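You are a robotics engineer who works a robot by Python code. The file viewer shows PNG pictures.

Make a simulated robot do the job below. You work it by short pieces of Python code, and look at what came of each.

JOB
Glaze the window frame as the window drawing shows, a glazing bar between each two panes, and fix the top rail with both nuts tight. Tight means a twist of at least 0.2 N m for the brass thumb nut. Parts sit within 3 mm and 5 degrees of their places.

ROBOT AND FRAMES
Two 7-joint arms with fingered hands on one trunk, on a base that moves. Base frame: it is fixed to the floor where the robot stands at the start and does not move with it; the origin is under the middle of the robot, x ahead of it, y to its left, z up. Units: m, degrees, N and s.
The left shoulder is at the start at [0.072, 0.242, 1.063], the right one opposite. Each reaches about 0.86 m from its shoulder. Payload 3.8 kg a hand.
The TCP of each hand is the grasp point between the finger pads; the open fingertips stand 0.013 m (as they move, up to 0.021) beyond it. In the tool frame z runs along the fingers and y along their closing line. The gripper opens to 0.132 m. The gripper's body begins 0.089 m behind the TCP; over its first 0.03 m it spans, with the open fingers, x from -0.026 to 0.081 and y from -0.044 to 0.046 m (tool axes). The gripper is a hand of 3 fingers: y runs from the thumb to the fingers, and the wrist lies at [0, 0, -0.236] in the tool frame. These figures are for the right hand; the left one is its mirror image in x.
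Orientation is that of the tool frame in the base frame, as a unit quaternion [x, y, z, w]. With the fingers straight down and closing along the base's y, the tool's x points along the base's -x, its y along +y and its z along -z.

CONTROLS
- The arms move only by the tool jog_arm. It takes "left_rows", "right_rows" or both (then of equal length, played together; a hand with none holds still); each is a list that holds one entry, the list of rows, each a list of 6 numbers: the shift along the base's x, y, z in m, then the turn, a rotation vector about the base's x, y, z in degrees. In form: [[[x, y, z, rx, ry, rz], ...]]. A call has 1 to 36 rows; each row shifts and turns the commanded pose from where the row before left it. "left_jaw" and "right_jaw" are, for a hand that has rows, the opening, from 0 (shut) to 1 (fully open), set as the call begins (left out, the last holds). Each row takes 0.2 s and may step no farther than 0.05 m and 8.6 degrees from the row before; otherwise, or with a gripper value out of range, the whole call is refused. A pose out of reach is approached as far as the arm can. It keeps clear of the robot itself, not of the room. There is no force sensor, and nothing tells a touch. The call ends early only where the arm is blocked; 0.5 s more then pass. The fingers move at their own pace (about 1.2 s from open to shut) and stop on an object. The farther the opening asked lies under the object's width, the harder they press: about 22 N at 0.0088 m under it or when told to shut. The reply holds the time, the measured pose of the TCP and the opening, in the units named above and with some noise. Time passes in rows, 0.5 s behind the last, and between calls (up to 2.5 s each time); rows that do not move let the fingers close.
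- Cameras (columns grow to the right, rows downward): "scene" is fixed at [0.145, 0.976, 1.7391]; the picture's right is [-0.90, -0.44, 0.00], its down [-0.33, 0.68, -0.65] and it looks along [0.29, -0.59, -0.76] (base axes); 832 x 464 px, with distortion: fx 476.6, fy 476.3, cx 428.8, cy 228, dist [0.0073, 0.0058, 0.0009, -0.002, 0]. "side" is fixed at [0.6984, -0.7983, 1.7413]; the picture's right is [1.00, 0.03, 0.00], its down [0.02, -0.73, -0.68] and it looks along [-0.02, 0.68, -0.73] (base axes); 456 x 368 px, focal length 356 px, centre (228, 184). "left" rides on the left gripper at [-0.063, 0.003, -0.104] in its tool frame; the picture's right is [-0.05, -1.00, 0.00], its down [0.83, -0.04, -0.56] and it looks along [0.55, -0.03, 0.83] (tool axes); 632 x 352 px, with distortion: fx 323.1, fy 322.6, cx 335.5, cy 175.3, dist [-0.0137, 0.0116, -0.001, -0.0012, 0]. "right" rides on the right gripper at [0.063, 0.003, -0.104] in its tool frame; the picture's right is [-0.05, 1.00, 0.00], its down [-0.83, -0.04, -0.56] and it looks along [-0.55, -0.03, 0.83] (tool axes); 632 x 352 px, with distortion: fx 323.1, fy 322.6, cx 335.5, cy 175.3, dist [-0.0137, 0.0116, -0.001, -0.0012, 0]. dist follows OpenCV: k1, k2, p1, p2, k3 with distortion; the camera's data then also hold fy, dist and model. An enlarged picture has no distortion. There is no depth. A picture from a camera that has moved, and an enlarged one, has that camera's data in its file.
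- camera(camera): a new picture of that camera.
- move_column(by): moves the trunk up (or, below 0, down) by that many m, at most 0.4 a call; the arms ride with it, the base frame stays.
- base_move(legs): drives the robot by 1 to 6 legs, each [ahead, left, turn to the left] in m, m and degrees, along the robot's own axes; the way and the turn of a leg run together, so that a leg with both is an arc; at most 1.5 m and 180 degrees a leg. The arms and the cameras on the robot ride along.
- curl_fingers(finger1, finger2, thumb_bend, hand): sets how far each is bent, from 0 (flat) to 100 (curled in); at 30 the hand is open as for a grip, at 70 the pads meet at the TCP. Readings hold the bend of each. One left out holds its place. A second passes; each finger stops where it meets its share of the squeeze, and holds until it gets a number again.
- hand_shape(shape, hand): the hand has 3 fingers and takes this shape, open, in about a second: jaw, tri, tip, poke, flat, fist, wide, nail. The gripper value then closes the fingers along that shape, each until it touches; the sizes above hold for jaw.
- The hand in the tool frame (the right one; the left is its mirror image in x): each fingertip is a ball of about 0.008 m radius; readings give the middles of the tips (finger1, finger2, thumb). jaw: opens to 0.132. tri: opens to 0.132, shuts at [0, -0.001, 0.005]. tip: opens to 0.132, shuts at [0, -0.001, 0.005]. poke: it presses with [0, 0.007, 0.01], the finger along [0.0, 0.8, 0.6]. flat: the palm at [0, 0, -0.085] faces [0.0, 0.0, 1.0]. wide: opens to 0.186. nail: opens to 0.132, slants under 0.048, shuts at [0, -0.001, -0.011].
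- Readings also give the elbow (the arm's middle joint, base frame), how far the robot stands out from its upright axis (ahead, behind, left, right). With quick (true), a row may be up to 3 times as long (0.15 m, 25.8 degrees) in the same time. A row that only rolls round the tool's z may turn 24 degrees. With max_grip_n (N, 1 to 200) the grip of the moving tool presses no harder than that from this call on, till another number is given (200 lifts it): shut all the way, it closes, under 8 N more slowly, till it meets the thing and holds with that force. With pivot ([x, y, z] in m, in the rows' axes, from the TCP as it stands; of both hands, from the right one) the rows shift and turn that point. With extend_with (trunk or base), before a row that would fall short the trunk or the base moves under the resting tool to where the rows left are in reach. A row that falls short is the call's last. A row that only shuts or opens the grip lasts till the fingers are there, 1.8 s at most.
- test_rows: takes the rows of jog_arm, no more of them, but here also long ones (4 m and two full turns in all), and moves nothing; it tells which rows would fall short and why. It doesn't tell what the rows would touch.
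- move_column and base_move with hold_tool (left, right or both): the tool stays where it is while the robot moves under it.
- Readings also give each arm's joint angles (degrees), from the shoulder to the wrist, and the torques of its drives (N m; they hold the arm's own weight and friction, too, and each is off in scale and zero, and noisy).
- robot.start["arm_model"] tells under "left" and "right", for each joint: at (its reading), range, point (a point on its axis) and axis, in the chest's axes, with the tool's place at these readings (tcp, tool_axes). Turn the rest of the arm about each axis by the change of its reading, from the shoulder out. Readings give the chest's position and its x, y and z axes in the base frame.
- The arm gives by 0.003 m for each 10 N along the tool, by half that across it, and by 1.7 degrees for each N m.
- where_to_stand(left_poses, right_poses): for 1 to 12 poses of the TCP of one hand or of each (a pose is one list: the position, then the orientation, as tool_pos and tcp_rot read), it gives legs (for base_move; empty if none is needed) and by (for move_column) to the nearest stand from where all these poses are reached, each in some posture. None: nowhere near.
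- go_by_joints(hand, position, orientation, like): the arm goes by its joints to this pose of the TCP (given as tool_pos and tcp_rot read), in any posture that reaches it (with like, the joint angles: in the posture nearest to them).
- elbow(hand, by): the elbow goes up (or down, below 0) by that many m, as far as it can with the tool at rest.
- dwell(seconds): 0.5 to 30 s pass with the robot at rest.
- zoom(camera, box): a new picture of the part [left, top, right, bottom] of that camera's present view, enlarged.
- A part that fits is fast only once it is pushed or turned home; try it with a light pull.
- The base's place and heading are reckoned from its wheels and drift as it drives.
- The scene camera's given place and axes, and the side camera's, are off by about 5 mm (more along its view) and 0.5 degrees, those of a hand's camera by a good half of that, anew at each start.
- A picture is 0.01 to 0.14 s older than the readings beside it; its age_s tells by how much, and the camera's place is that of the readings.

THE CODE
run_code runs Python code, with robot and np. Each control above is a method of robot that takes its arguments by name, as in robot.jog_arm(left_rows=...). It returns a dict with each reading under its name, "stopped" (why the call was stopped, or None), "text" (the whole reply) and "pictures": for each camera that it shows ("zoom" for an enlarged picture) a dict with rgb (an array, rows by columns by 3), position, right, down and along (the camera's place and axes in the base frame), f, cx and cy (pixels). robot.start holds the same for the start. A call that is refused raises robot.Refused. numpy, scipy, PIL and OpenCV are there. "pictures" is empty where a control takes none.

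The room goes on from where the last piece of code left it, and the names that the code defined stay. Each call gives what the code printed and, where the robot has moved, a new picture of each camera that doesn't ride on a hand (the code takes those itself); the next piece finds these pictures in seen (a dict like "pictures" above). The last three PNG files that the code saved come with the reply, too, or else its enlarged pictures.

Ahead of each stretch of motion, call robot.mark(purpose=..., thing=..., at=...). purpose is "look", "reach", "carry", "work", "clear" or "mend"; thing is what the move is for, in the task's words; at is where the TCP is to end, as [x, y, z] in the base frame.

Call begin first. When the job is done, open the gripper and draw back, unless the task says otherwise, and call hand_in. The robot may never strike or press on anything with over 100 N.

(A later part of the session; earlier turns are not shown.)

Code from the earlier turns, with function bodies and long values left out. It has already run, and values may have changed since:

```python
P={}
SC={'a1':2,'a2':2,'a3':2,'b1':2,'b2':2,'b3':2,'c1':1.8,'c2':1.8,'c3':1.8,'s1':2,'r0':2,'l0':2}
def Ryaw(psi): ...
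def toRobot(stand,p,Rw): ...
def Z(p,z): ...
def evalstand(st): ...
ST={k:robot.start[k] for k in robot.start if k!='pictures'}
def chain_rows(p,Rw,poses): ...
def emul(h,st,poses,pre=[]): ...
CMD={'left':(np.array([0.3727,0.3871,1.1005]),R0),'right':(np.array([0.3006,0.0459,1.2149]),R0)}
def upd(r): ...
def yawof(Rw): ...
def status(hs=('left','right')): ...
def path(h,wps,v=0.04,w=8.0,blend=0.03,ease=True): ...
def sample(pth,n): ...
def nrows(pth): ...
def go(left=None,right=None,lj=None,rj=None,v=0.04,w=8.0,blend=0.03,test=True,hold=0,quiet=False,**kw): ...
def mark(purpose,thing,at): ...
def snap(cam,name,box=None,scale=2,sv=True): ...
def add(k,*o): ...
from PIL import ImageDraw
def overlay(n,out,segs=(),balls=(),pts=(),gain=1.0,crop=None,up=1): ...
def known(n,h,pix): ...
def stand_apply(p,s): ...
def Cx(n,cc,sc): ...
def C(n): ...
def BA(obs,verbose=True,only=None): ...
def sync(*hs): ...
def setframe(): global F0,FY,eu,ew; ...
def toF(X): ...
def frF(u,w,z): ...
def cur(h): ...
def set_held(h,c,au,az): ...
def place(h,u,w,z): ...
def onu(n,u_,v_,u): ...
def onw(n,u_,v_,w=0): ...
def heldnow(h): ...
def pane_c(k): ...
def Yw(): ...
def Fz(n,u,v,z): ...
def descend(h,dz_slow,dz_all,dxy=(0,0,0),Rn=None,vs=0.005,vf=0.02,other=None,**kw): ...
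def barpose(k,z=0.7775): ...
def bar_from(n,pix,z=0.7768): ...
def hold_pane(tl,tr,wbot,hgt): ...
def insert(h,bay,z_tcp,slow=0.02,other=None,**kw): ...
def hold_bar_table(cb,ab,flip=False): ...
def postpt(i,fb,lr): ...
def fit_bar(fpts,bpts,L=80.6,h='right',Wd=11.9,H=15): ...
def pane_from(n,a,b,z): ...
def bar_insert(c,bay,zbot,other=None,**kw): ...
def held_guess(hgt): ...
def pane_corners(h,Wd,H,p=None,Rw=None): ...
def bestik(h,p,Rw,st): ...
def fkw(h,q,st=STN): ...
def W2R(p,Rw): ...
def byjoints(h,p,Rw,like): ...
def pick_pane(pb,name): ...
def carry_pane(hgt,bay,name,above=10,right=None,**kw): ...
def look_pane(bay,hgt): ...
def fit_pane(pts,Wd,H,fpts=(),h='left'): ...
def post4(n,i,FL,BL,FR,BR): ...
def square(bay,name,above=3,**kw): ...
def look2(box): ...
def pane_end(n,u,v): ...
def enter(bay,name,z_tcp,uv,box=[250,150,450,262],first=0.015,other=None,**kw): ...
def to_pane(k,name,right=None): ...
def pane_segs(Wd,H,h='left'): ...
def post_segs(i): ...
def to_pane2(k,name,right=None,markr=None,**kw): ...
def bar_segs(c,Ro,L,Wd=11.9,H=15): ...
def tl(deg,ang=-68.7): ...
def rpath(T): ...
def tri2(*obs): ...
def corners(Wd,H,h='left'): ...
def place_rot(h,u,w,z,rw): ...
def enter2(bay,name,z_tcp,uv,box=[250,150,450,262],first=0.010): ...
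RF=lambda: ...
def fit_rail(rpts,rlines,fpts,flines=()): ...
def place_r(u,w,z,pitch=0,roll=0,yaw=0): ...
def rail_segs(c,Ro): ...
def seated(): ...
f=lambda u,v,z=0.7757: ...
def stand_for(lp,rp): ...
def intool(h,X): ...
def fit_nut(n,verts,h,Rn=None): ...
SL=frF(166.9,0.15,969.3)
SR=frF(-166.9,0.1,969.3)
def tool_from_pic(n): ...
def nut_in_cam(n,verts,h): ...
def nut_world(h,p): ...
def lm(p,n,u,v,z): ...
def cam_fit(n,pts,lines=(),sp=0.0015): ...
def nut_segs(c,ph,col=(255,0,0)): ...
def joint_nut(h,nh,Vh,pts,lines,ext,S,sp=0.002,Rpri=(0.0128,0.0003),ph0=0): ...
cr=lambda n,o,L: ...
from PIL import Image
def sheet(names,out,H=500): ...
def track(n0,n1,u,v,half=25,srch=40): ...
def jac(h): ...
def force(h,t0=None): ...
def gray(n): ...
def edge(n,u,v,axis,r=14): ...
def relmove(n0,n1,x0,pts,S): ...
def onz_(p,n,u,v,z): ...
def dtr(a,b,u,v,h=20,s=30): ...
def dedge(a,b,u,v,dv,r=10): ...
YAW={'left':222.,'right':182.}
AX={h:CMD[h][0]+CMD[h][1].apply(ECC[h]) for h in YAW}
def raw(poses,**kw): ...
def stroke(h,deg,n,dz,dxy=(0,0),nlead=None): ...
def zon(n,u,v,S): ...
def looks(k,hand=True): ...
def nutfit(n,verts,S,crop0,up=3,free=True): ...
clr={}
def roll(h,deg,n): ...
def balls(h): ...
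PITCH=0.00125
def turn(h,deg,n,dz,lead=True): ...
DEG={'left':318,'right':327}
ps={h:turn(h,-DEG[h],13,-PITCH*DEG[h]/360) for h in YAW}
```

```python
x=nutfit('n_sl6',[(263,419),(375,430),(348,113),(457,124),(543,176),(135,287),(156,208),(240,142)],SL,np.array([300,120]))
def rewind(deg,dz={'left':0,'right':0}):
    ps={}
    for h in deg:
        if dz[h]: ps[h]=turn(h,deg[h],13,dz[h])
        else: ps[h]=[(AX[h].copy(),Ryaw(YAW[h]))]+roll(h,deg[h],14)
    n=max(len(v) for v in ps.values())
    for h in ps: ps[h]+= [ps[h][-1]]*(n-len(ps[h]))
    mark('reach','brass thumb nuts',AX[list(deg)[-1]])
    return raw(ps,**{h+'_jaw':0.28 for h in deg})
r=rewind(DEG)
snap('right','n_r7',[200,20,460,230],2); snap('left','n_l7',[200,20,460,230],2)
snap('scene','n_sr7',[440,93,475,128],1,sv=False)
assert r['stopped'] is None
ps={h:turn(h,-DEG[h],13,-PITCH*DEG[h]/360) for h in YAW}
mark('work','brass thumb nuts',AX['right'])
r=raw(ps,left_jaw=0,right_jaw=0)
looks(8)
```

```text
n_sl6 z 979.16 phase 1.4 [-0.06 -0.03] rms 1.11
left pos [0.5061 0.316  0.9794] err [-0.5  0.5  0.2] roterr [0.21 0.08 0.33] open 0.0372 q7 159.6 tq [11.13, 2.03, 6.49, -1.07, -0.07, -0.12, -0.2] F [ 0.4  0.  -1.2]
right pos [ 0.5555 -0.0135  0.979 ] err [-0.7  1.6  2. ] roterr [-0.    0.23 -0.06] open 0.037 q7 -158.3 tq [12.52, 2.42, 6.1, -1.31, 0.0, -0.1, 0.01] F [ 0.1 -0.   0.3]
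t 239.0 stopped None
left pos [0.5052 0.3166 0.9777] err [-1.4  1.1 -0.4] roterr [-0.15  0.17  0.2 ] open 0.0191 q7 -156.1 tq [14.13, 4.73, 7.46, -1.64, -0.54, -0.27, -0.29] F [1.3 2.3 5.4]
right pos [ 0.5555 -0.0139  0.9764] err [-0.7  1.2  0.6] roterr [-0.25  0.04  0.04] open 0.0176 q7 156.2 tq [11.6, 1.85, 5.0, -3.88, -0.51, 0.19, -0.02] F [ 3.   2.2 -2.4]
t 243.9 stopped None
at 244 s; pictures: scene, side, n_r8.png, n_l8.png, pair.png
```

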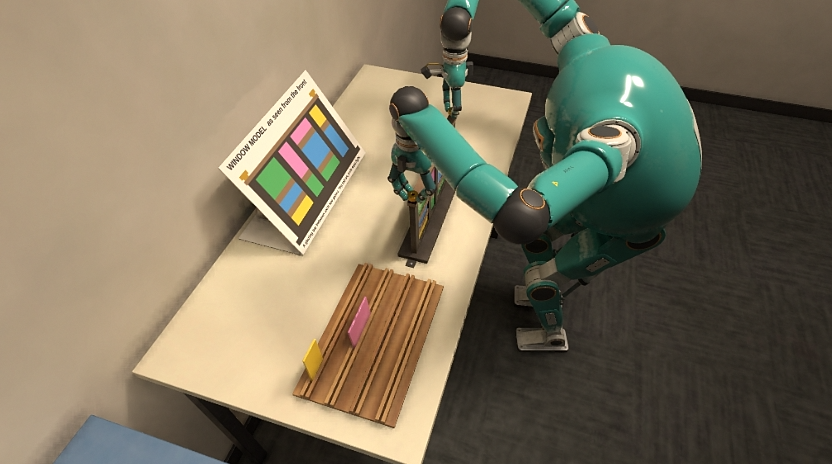

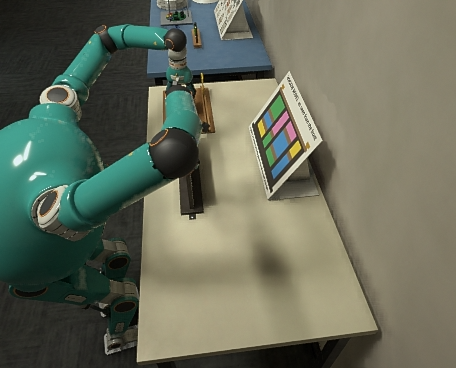

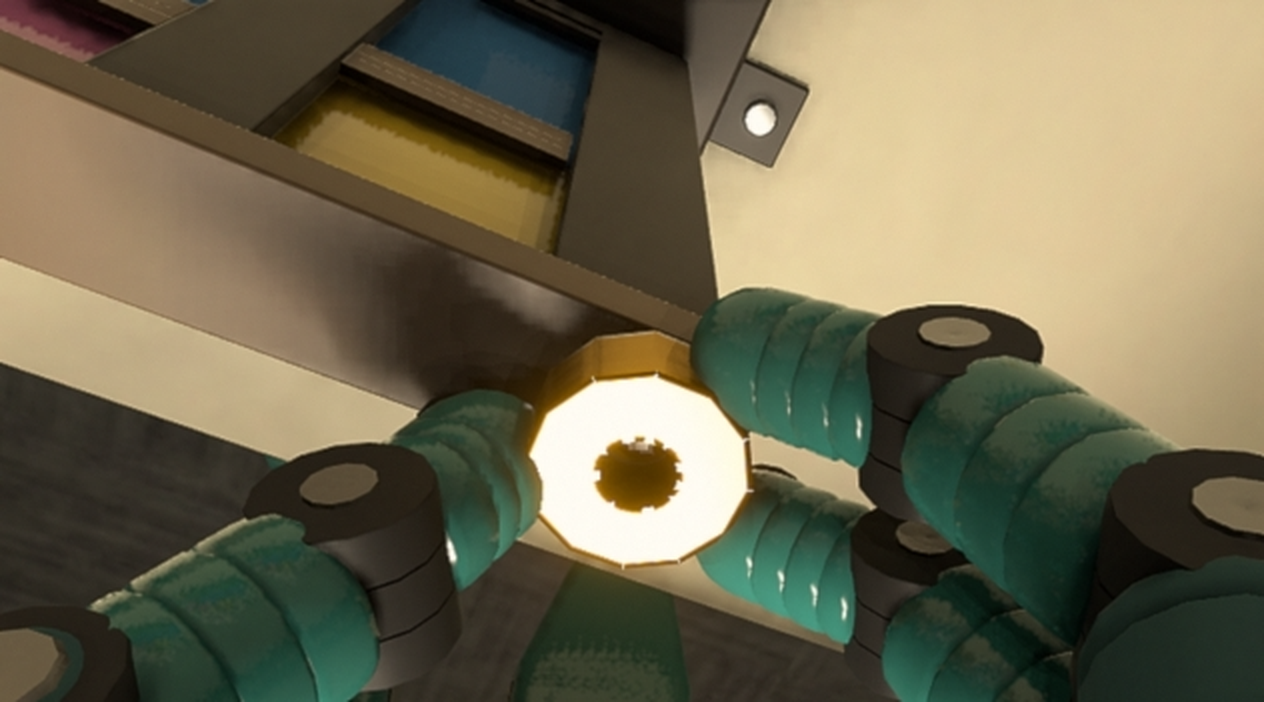

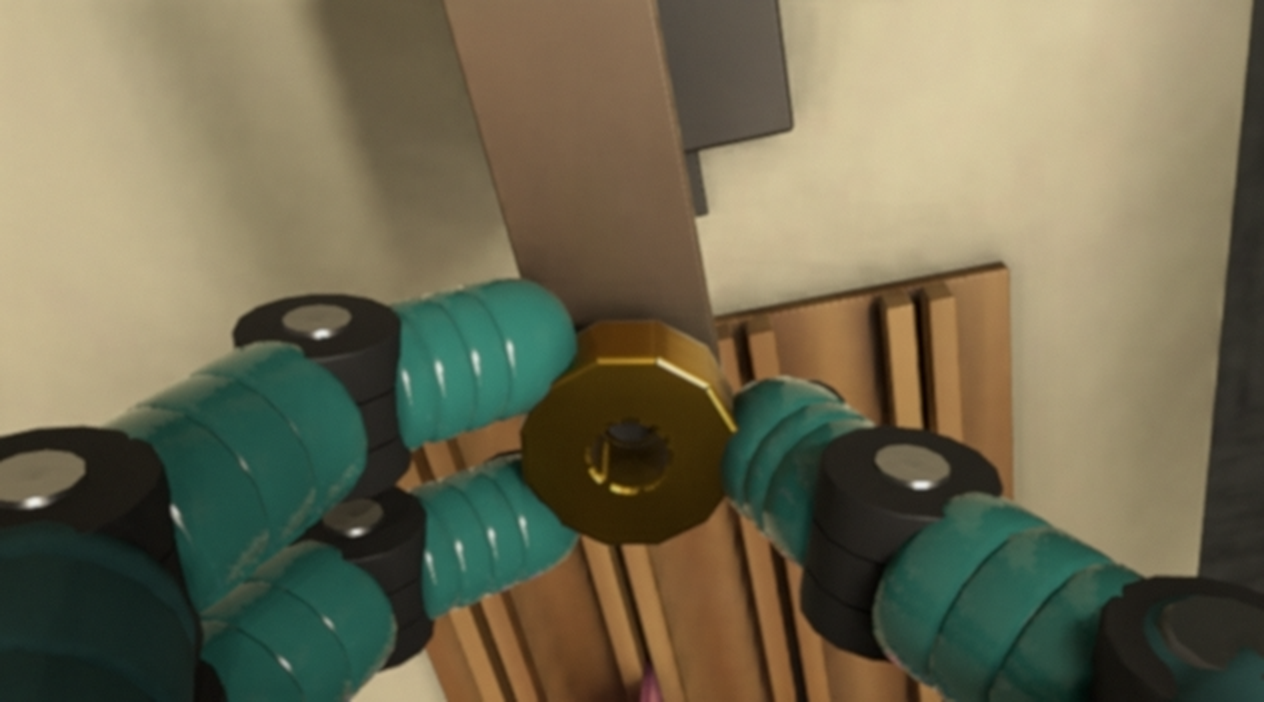

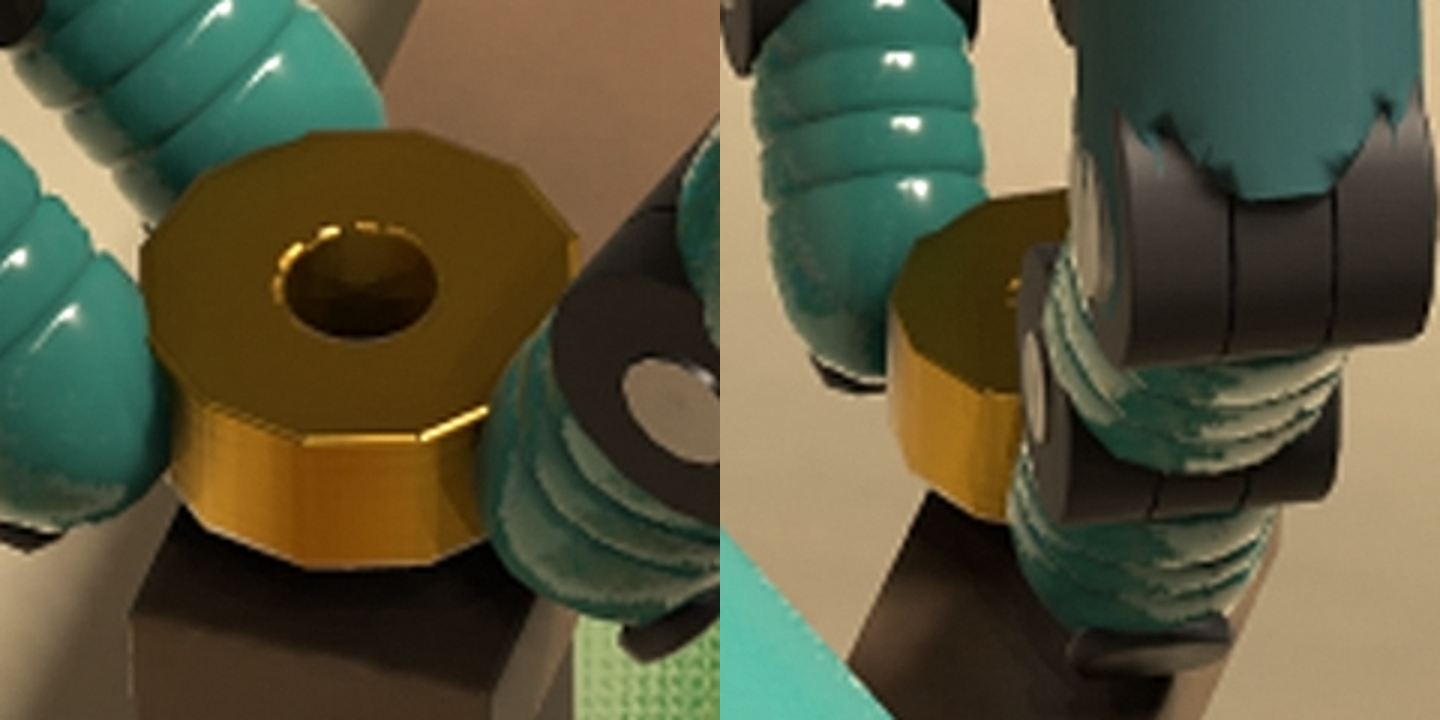

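```python
x=nutfit('n_sl8',[(303,439),(419,436),(200,405),(412,129),(313,131),(518,169),(577,240),(140,252)],SL,np.array([300,120]))
r=rewind(DEG,{'left':0,'right':0.0012})
snap('right','n_r9',[200,20,460,230],2); snap('left','n_l9',[200,20,460,230],2)
snap('scene','n_sr9',[440,93,475,128],1,sv=False)
assert r['stopped'] is None
ps={h:turn(h,-DEG[h],13,-PITCH*DEG[h]/360) for h in YAW}
mark('work','brass thumb nuts',AX['right'])
r=raw(ps,left_jaw=0,right_jaw=0)
looks(10)
```

```text
n_sl8 z 978.05 phase 12.4 [-0.04 -0.02] rms 1.68
left pos [0.5072 0.3169 0.9768] err [ 0.6  1.4 -1.3] roterr [-0.15  0.07  0.18] open 0.0368 q7 159.6 tq [12.21, 2.76, 6.53, -1.24, 0.05, 0.01, -0.27] F [-0.5  0.2  1.2]
right pos [ 0.5565 -0.0126  0.9792] err [0.3 2.5 2.2] roterr [0.11 0.12 0.28] open 0.0371 q7 -158.6 tq [12.04, 3.05, 6.67, -1.04, -0.1, -0.07, -0.03] F [0.5 0.  0.4]
t 248.4 stopped None
left pos [0.5072 0.3175 0.9768] err [ 0.6  2.  -0.2] roterr [ 0.18  0.32 -0.29] open 0.0184 q7 -156.4 tq [13.48, 4.11, 7.83, -1.34, -0.22, -0.69, -0.31] F [2.1 0.4 4.2]
right pos [ 0.5548 -0.013   0.9792] err [-1.4  2.   3.3] roterr [-0.25  0.04 -0.1 ] open 0.0185 q7 156.2 tq [10.87, 1.75, 4.76, -4.03, -0.55, -0.64, -0.02] F [ 3.7 -0.7 -2.3]
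t 253.1 stopped None
at 253 s; pictures: scene, side, n_r10.png, n_l10.png, pair.png
```

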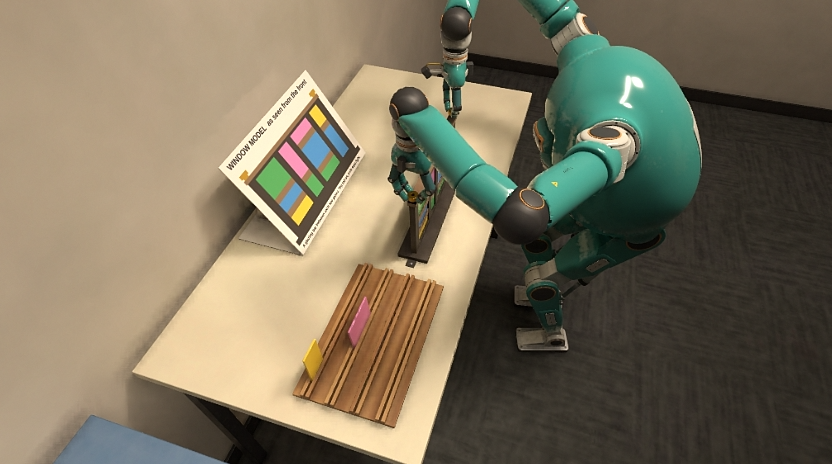

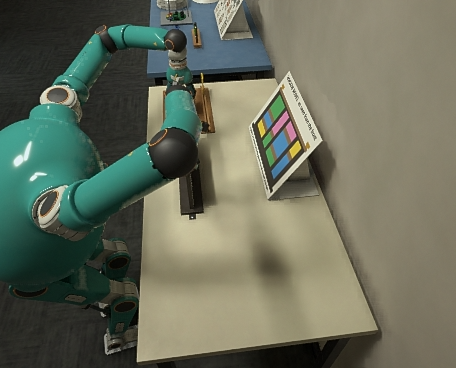

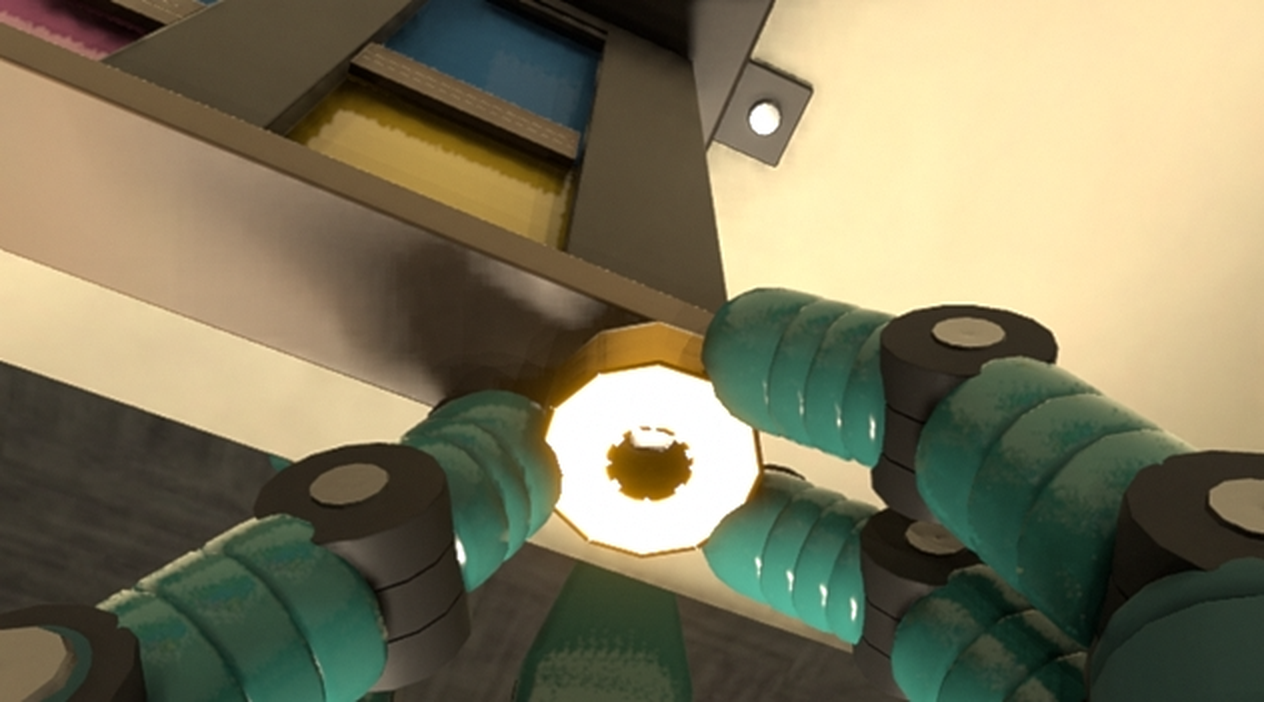

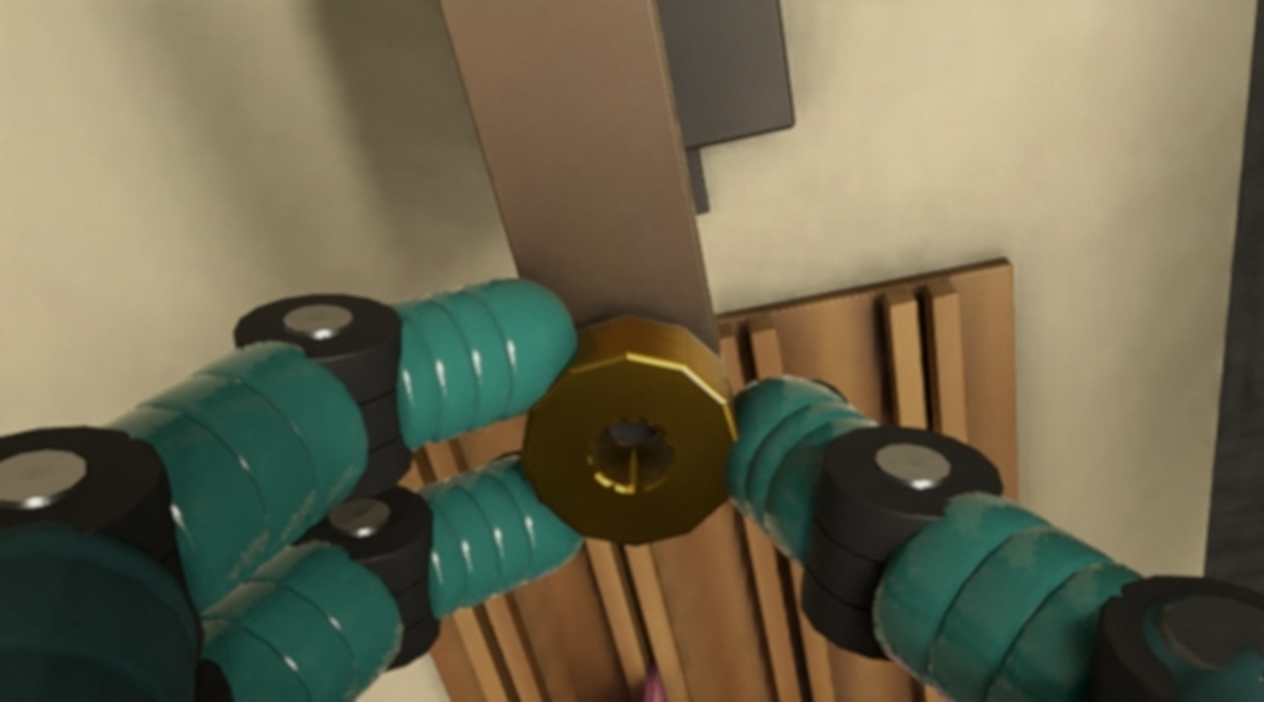

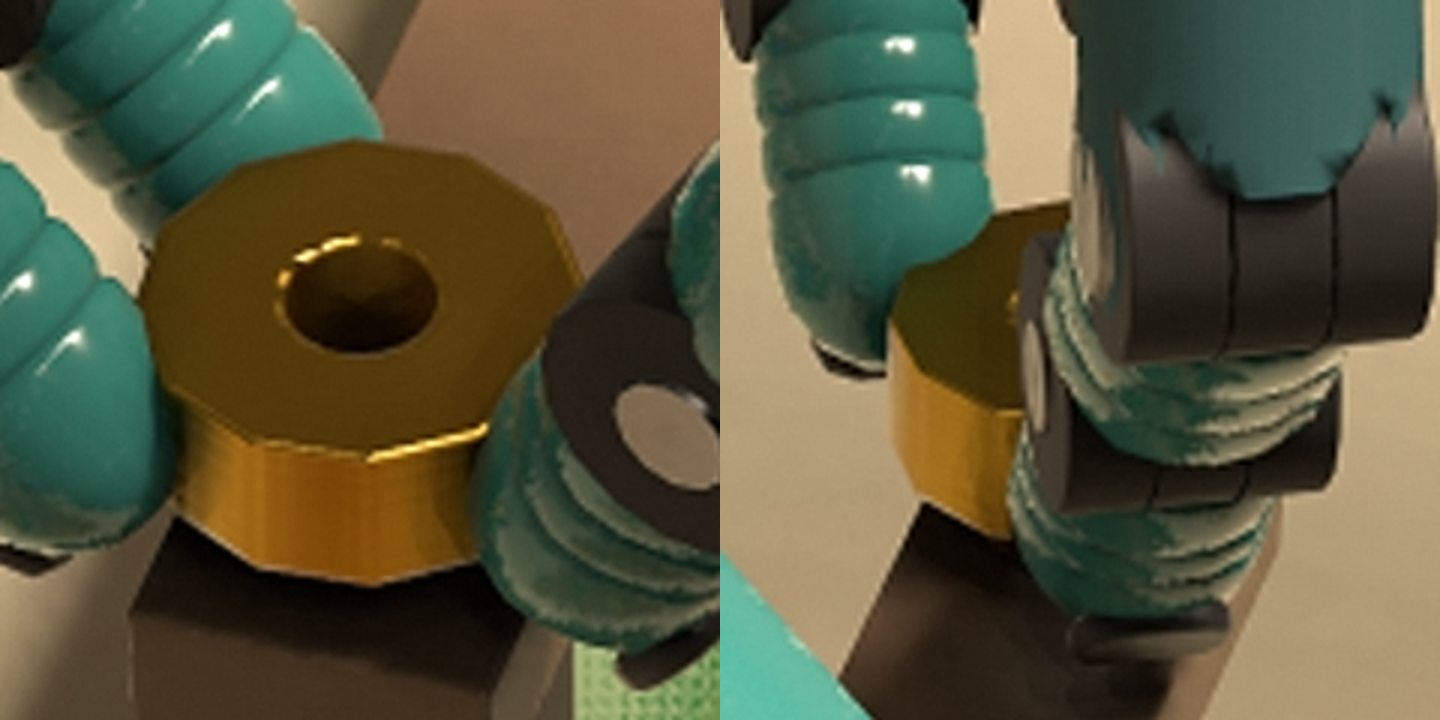

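```python
xl=nutfit('n_sl10',[(260,444),(368,458),(356,140),(464,153),(548,206),(139,306),(162,227),(248,165)],SL,np.array([300,120]))
xr=nutfit('n_sr10',[(997-720,411),(922-720,374),(891-720,315),(909-720,268)],SR,np.array([232,120]))
def near30(ph,lo): return lo+((ph+15-lo)%30)
tl=near30(xl[1],200); tr=near30(xr[1],160); print(tl,tr,YAW)
r=rewind({'left':tl-YAW['left'],'right':tr-YAW['right']},{'left':0.0005,'right':0.0003})
print(ST["left joints allow a turn about the tool's z of"],ST["right joints allow a turn about the tool's z of"])
TZ={h:np.array(ST[h+'_joint torques']) for h in YAW}
looks(11)
snap('side','n_dl11',[168,60,200,90],1,sv=False)
```

```text
n_sl10 z 977.06 phase 29.5 [-0.08 -0.04] rms 1.21
n_sr10 z 977.03 phase 28.7 [0.01 0.  ] rms 1.08
224.48966031795015 163.67413724347318 {'left': -96.0, 'right': -145.0}
left pos [0.5065 0.3168 0.9773] err [-0.1  1.3 -0.2] roterr [ 0.26 -0.02  0.05] open 0.038 q7 162.4 tq [12.15, 2.08, 6.39, -1.29, 0.05, -0.05, -0.29] F [-0.1 -0.2  0.5]
right pos [ 0.5559 -0.0131  0.9781] err [-0.3  2.   1.9] roterr [0.13 0.1  0.33] open 0.0382 q7 -140.5 tq [12.44, 2.95, 6.34, -0.76, -0.04, -0.03, 0.01] F [ 0.1 -0.   0.5]
t 257.7 stopped None
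[330.0, -10.0] [330.0, -30.0]
at 258 s; pictures: scene, side, n_r11.png, n_l11.png, pair.png
```

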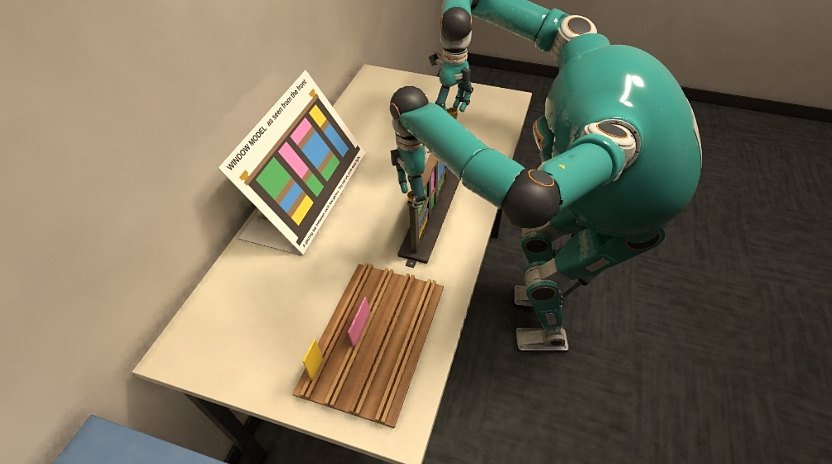

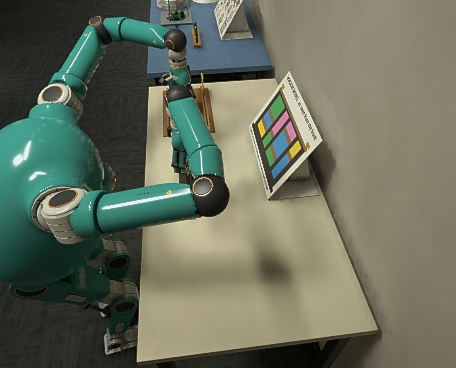

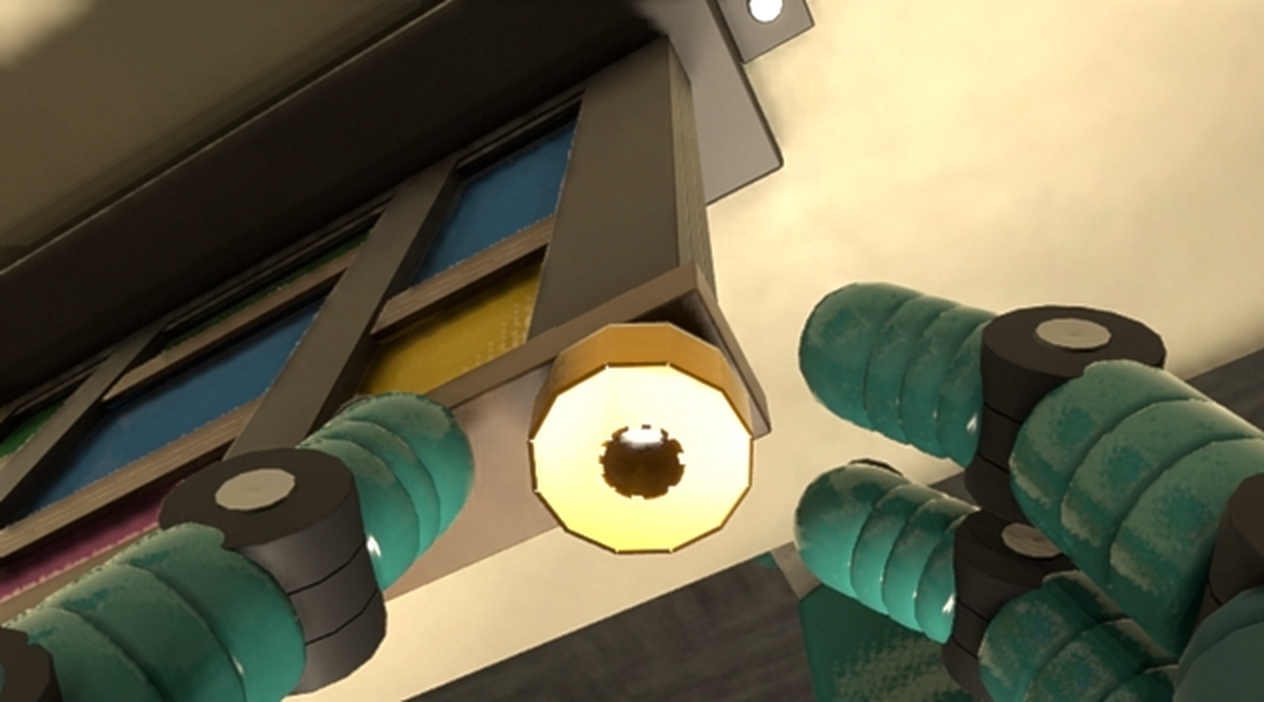

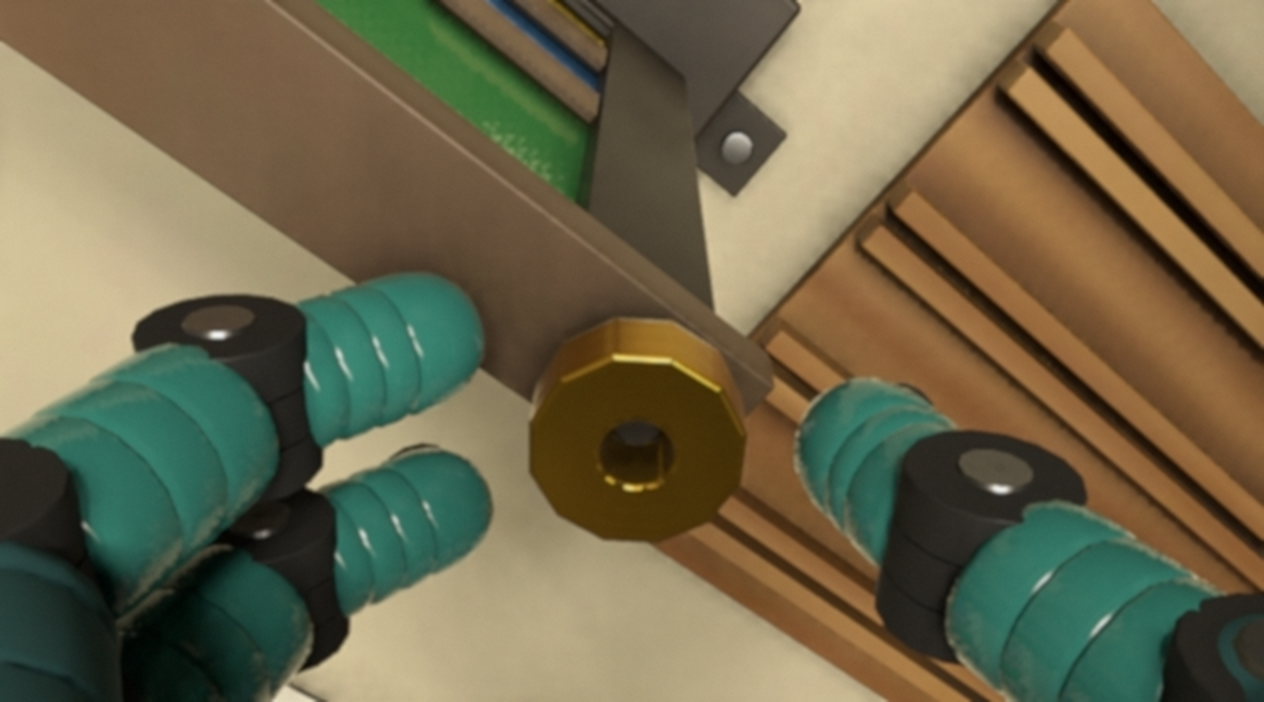

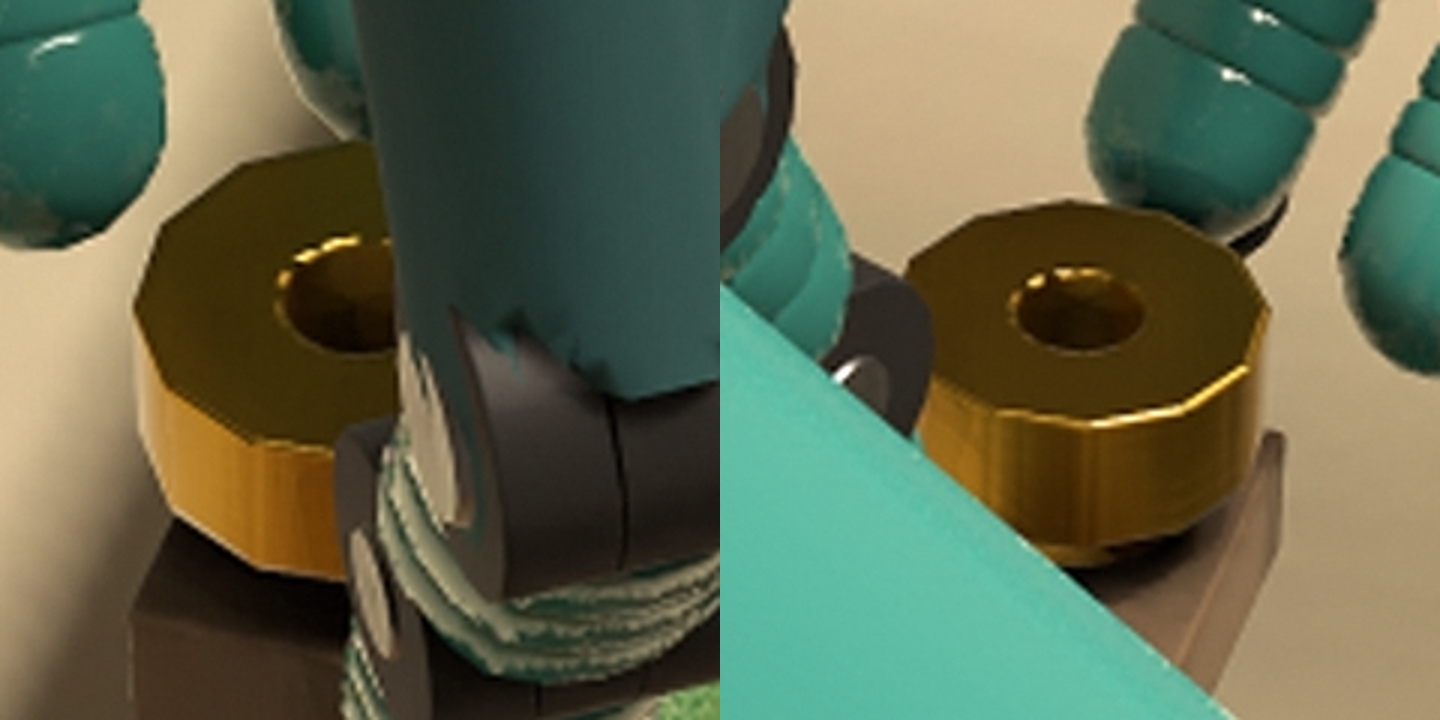

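```python
Z7={'left':-0.255,'right':-0.02}; SG={'left':-1,'right':1}
def tw(h): return SG[h]*(ST[h+'_joint torques'][6]-Z7[h])
Y5=dict(YAW)
ps={h:turn(h,-160,6,-PITCH*160/360) for h in YAW}
mark('work','brass thumb nuts',AX['right'])
r=raw(ps,left_jaw=0,right_jaw=0); print({h:round(tw(h),2) for h in YAW})
while r['stopped'] is None and max(tw(h) for h in YAW)<0.13 and Y5['left']-YAW['left']<319:
    r=raw({h:stroke(h,40,5,-PITCH*40/360) for h in YAW}); print(Y5['left']-YAW['left'],{h:round(tw(h),2) for h in YAW})
looks(12)
```

```text
left pos [0.5083 0.3152 0.9767] err [ 1.7 -0.3 -0.2] roterr [-0.12  0.19 -0.35] open 0.017 q7 3.1 tq [12.86, 5.36, 6.62, -1.86, -1.04, -0.08, -0.28] F [1.4 4.6 2.8]
right pos [ 0.5576 -0.0153  0.9765] err [ 1.4 -0.2  0.9] roterr [ 0.01 -0.23 -0.13] open 0.0174 q7 15.3 tq [13.41, 0.97, 6.88, -2.04, 0.71, 0.24, 0.0] F [-3.   0.9  2.4]
t 260.8 stopped None
{'left': 0.03, 'right': 0.02}
left pos [0.5082 0.3153 0.9764] err [ 1.6 -0.2 -0.4] roterr [ 0.    0.   -0.49] open 0.017 q7 -36.4 tq [11.78, 3.77, 6.95, -1.19, -0.73, -0.53, -0.27] F [2.6 2.2 0.2]
right pos [ 0.5575 -0.0149  0.9768] err [1.3 0.2 1.3] roterr [-0.43 -0.22 -0.16] open 0.0174 q7 53.7 tq [12.87, 0.38, 7.43, -2.71, 0.4, 1.13, 0.08] F [-2.8  5.   0.4]
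t 262.1 stopped None
200.0 {'left': 0.02, 'right': 0.1}
left pos [0.5083 0.3155 0.9766] err [ 1.7  0.  -0. ] roterr [0.06 0.45 0.57] open 0.017 q7 -75.5 tq [13.85, 4.22, 7.36, -1.93, -0.44, -0.39, -0.39] F [1.7 1.7 4.5]
right pos [ 0.5553 -0.0156  0.9772] err [-0.9 -0.5  1.8] roterr [-0.25  0.05  0.17] open 0.0181 q7 92.0 tq [12.27, 1.89, 6.85, -4.11, -0.41, 0.3, 0.11] F [1.8 2.9 0.6]
t 263.9 stopped None
240.0 {'left': 0.14, 'right': 0.13}
at 264 s; pictures: scene, side, n_r12.png, n_l12.png, pair.png
```

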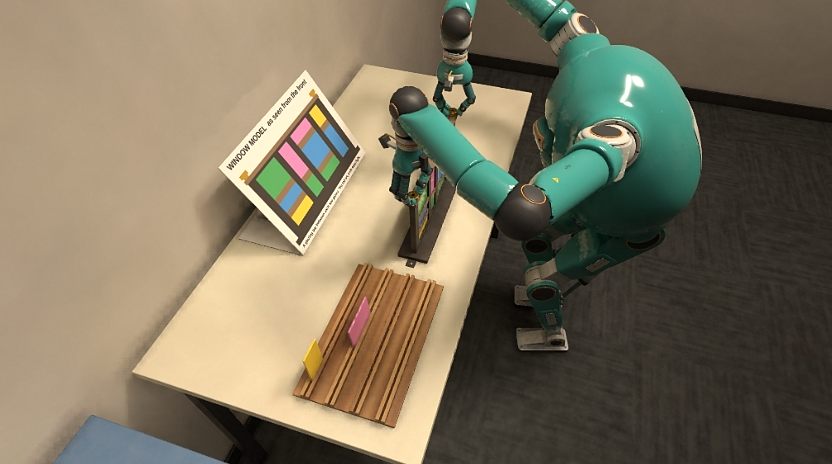

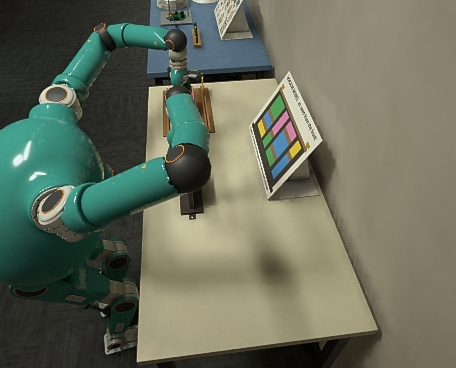

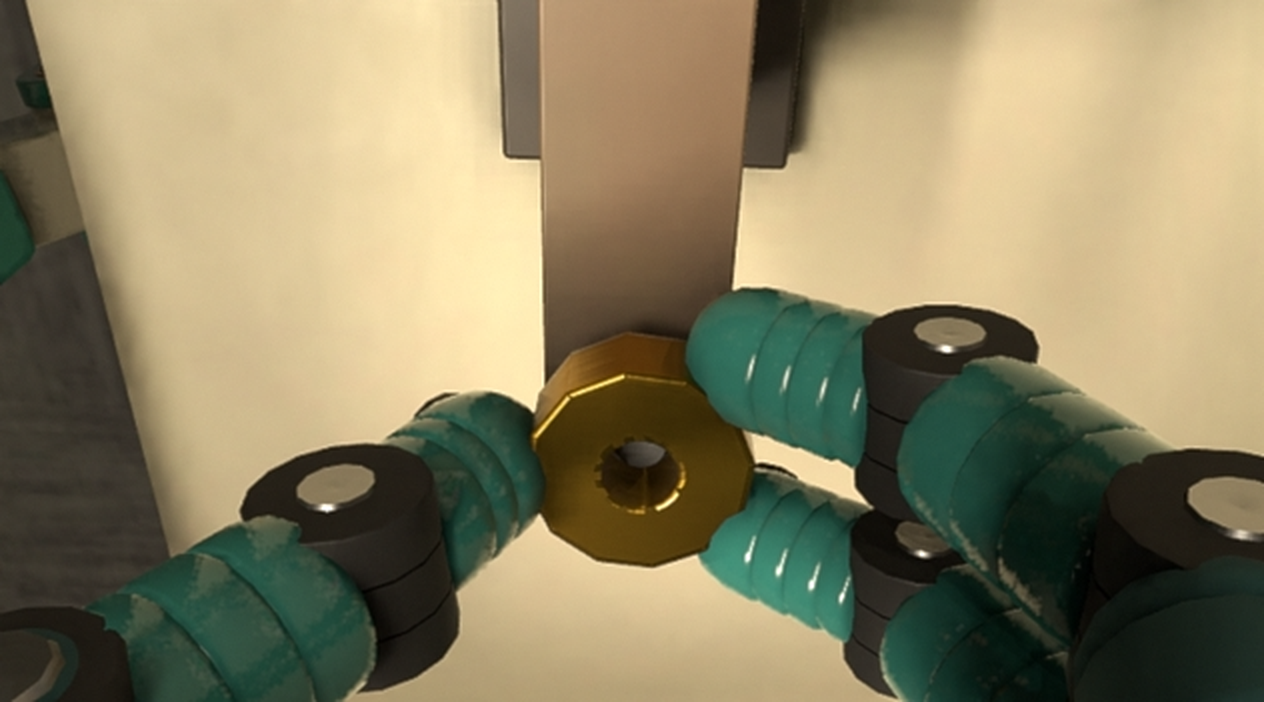

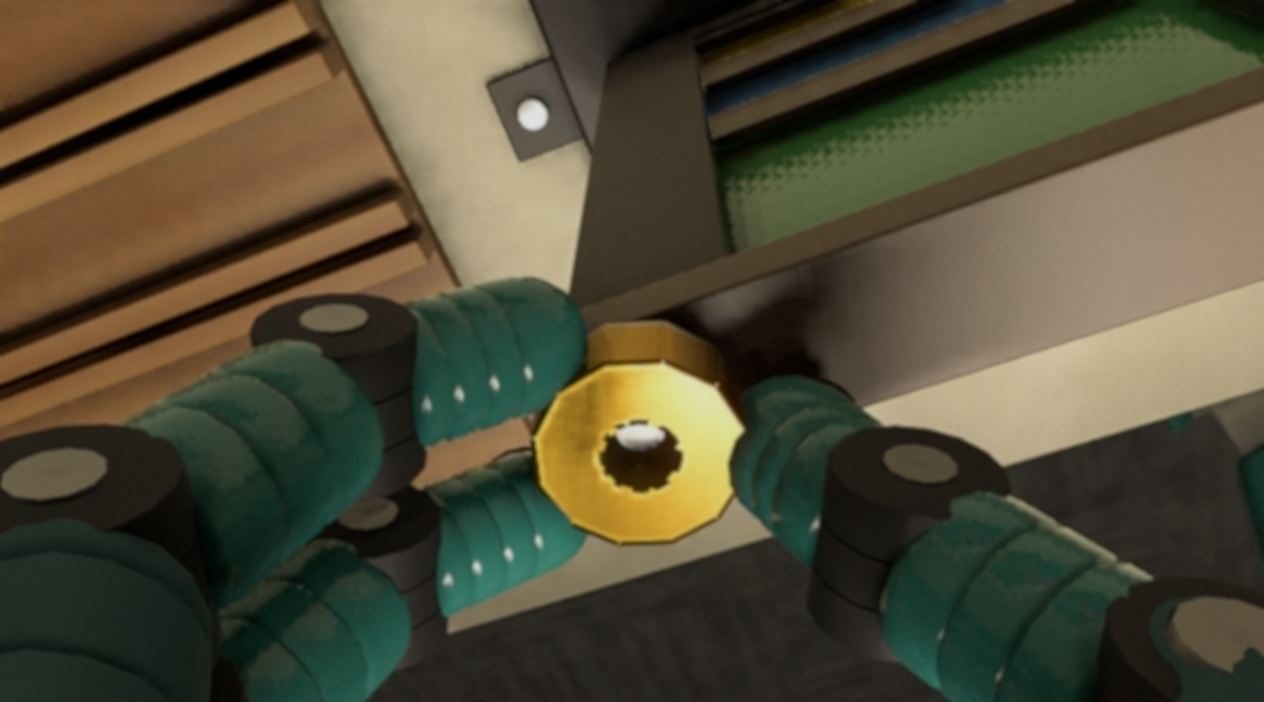

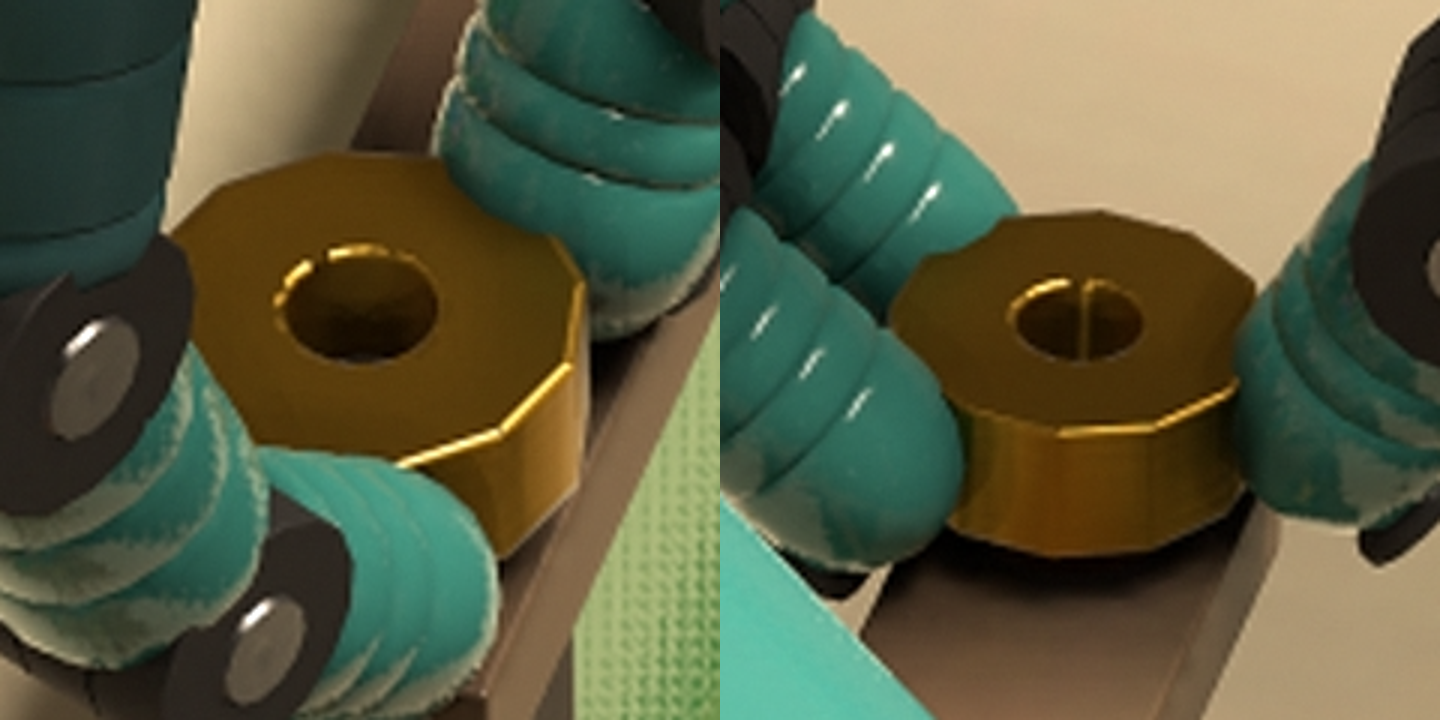

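```python
xl=nutfit('n_sl12',[(500,433),(572,364),(583,283),(332,153),(225,184),(553,236)],SL,np.array([300,120]))
xr=nutfit('n_sr12',[(1058-720,433),(1156-720,428),(1100-720,211),(1006-720,216),(1189-720,234),(1255-720,283),(889-720,312),(1238-720,384)],SR,np.array([232,120]))
print(YAW,ST['left_fingertips'],ST['right_fingertips'],ST['left_bend'],ST['right_bend'])
```

```text
n_sl12 z 975.88 phase 4.1 [-0.09 -0.05] rms 3.72
n_sr12 z 976.33 phase 18.2 [-0.08 -0.03] rms 1.6
{'left': np.float64(-15.510339682049846), 'right': np.float64(-76.32586275652682)} [[-0.0122, 0.0146, 0.006], [0.0113, 0.0133, 0.005], [0.0002, -0.0181, 0.0041]] [[0.0122, 0.0141, 0.0044], [-0.0121, 0.0138, 0.0055], [-0.0003, -0.0189, 0.002]] [66.0, 67.0, 64.0] [66.0, 67.0, 64.0]
at 264 s; pictures: none, as the robot has not moved
```

```python
for i in range(4):
    r=robot.dwell(seconds=0.5); upd(r); print(ST['time'],{h:round(tw(h),2) for h in YAW},ST['left_joint angles'][6],ST['right_joint angles'][6],ST['left_opening'],ST['right_opening'],ST['left_joint torques'],ST['right_joint torques'])
print(r['text'][:1500])
```

```text
264.4 {'left': 0.11, 'right': 0.11} -75.5 92.0 0.017 0.0181 [13.69, 4.68, 7.67, -1.45, -0.47, -0.51, -0.37] [12.72, 1.76, 7.05, -4.0, -0.49, 0.27, 0.09]
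264.9 {'left': 0.14, 'right': 0.11} -75.5 92.0 0.017 0.0181 [13.78, 4.79, 7.61, -1.58, -0.43, -0.48, -0.39] [12.4, 1.85, 6.47, -4.07, -0.46, 0.32, 0.09]
265.4 {'left': 0.14, 'right': 0.14} -75.5 92.0 0.017 0.0181 [13.67, 4.43, 7.45, -1.35, -0.47, -0.46, -0.39] [12.14, 1.75, 6.98, -4.04, -0.46, 0.35, 0.12]
265.9 {'left': 0.1, 'right': 0.1} -75.5 92.0 0.017 0.0181 [13.45, 4.69, 7.63, -1.51, -0.48, -0.47, -0.36] [12.39, 2.16, 6.82, -3.97, -0.45, 0.35, 0.08]
time: 265.9
left_tool_pos: [0.5019, 0.3184, 0.9766]
left_tcp_rot: [0.129, 0.992, 0.0, -0.004]
left_opening: 0.017
left_shape: jaw
left_bend: [66.0, 67.0, 64.0]
left_fingertips: [[-0.0122, 0.0146, 0.006], [0.0113, 0.0133, 0.005], [0.0002, -0.0181, 0.0041]]
left_joint angles: [114.6, 83.4, -68.6, 106.7, -73.7, 98.4, -75.5]
left_joint torques: [13.45, 4.69, 7.63, -1.51, -0.48, -0.47, -0.36]
left_elbow: [0.2348, 0.4392, 1.1658]
right_tool_pos: [0.5497, -0.0125, 0.9772]
right_tcp_rot: [0.616, 0.788, -0.002, 0.001]
right_opening: 0.0181
right_shape: jaw
right_bend: [66.0, 67.0, 64.0]
right_fingertips: [[0.0122, 0.0141, 0.0044], [-0.0121, 0.0138, 0.0055], [-0.0003, -0.0189, 0.002]]
right_joint angles: [142.7, 56.6, -91.6, 114.8, 117.4, -80.0, 92.0]
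right_joint torques: [12.39, 2.16, 6.82, -3.97, -0.45, 0.35, 0.08]
right_elbow: [0.6036, -0.3011, 1.2543]
trunk travel left (down, up): [-0.377, 0.104]
robot x, y, heading: [0.1582, -0.1152, 22.2]
stands out: [0.56, 0.28, 0.553, 0.407]
chest position: [0.193, -0.0993, 1.0775]
chest axes: [[0.8297, 0.3373, -0.4447], [-0.3766, 0.9264, 0.0001], [0.412, 0.1674, 0.8957]]
at 266 s; pictures: scene, side
```

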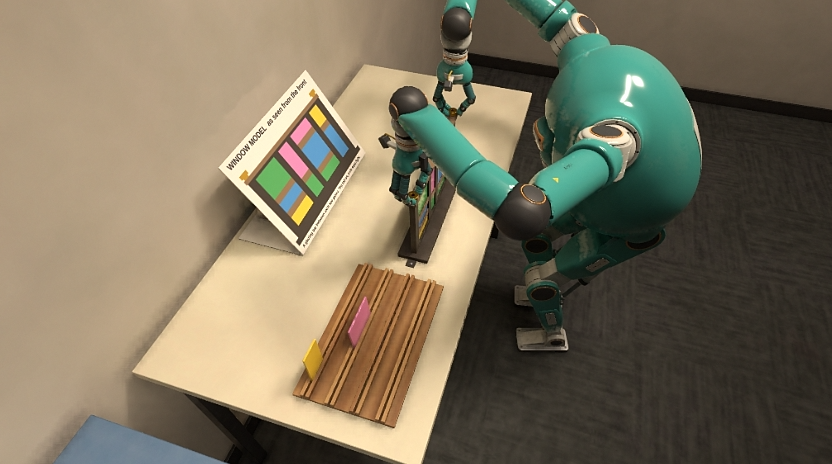

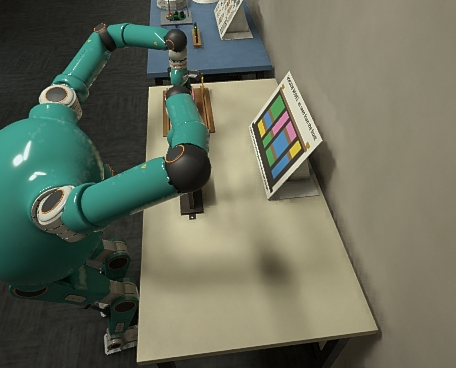

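```python
def bore(n,c,half=28,g=2.0):
    a=P[n]['rgb']; u,v=int(c[0]/SC[n]),int(c[1]/SC[n]); t=a[v-half:v+half,u-half:u+half].astype(float)
    t=np.clip(255*(t/255)**(1/g),0,255).astype(np.uint8); im=Image.fromarray(t).resize((300,300),Image.BICUBIC); ImageDraw.Draw(im).text((4,4),n,fill=(0,0,255)); return np.array(im)
from PIL import ImageDraw
ns=[('n_r1',(649,456)),('n_r3',(642,459)),('n_r4',(646,456)),('n_r5',(636,459)),('n_r6',(643,476)),('n_r7',(640,470)),('n_r8',(638,474)),('n_r9',(640,465)),('n_r10',(650,463)),('n_r11',(642,461)),('n_r12',(640,474)),('n_l12',(640,457))]
ims=[bore(n,c) for n,c in ns]
Image.fromarray(np.vstack([np.hstack(ims[i:i+4]) for i in(0,4,8)])).save('bores.png')
ns=[('n_sr3',(352,206)),('n_sr4',(352,208)),('n_sr5',(352,208)),('n_sr7',(352,213)),('n_sr9',(352,218)),('n_sr11',(352,223)),('n_sr12',(352,226)),('n_sl12',(419,221))]
ims=[bore(n,c,32,2.2) for n,c in ns]
Image.fromarray(np.vstack([np.hstack(ims[i:i+4]) for i in(0,4)])).save('bores2.png')
```

```text
at 266 s; pictures: bores.png, bores2.png
```

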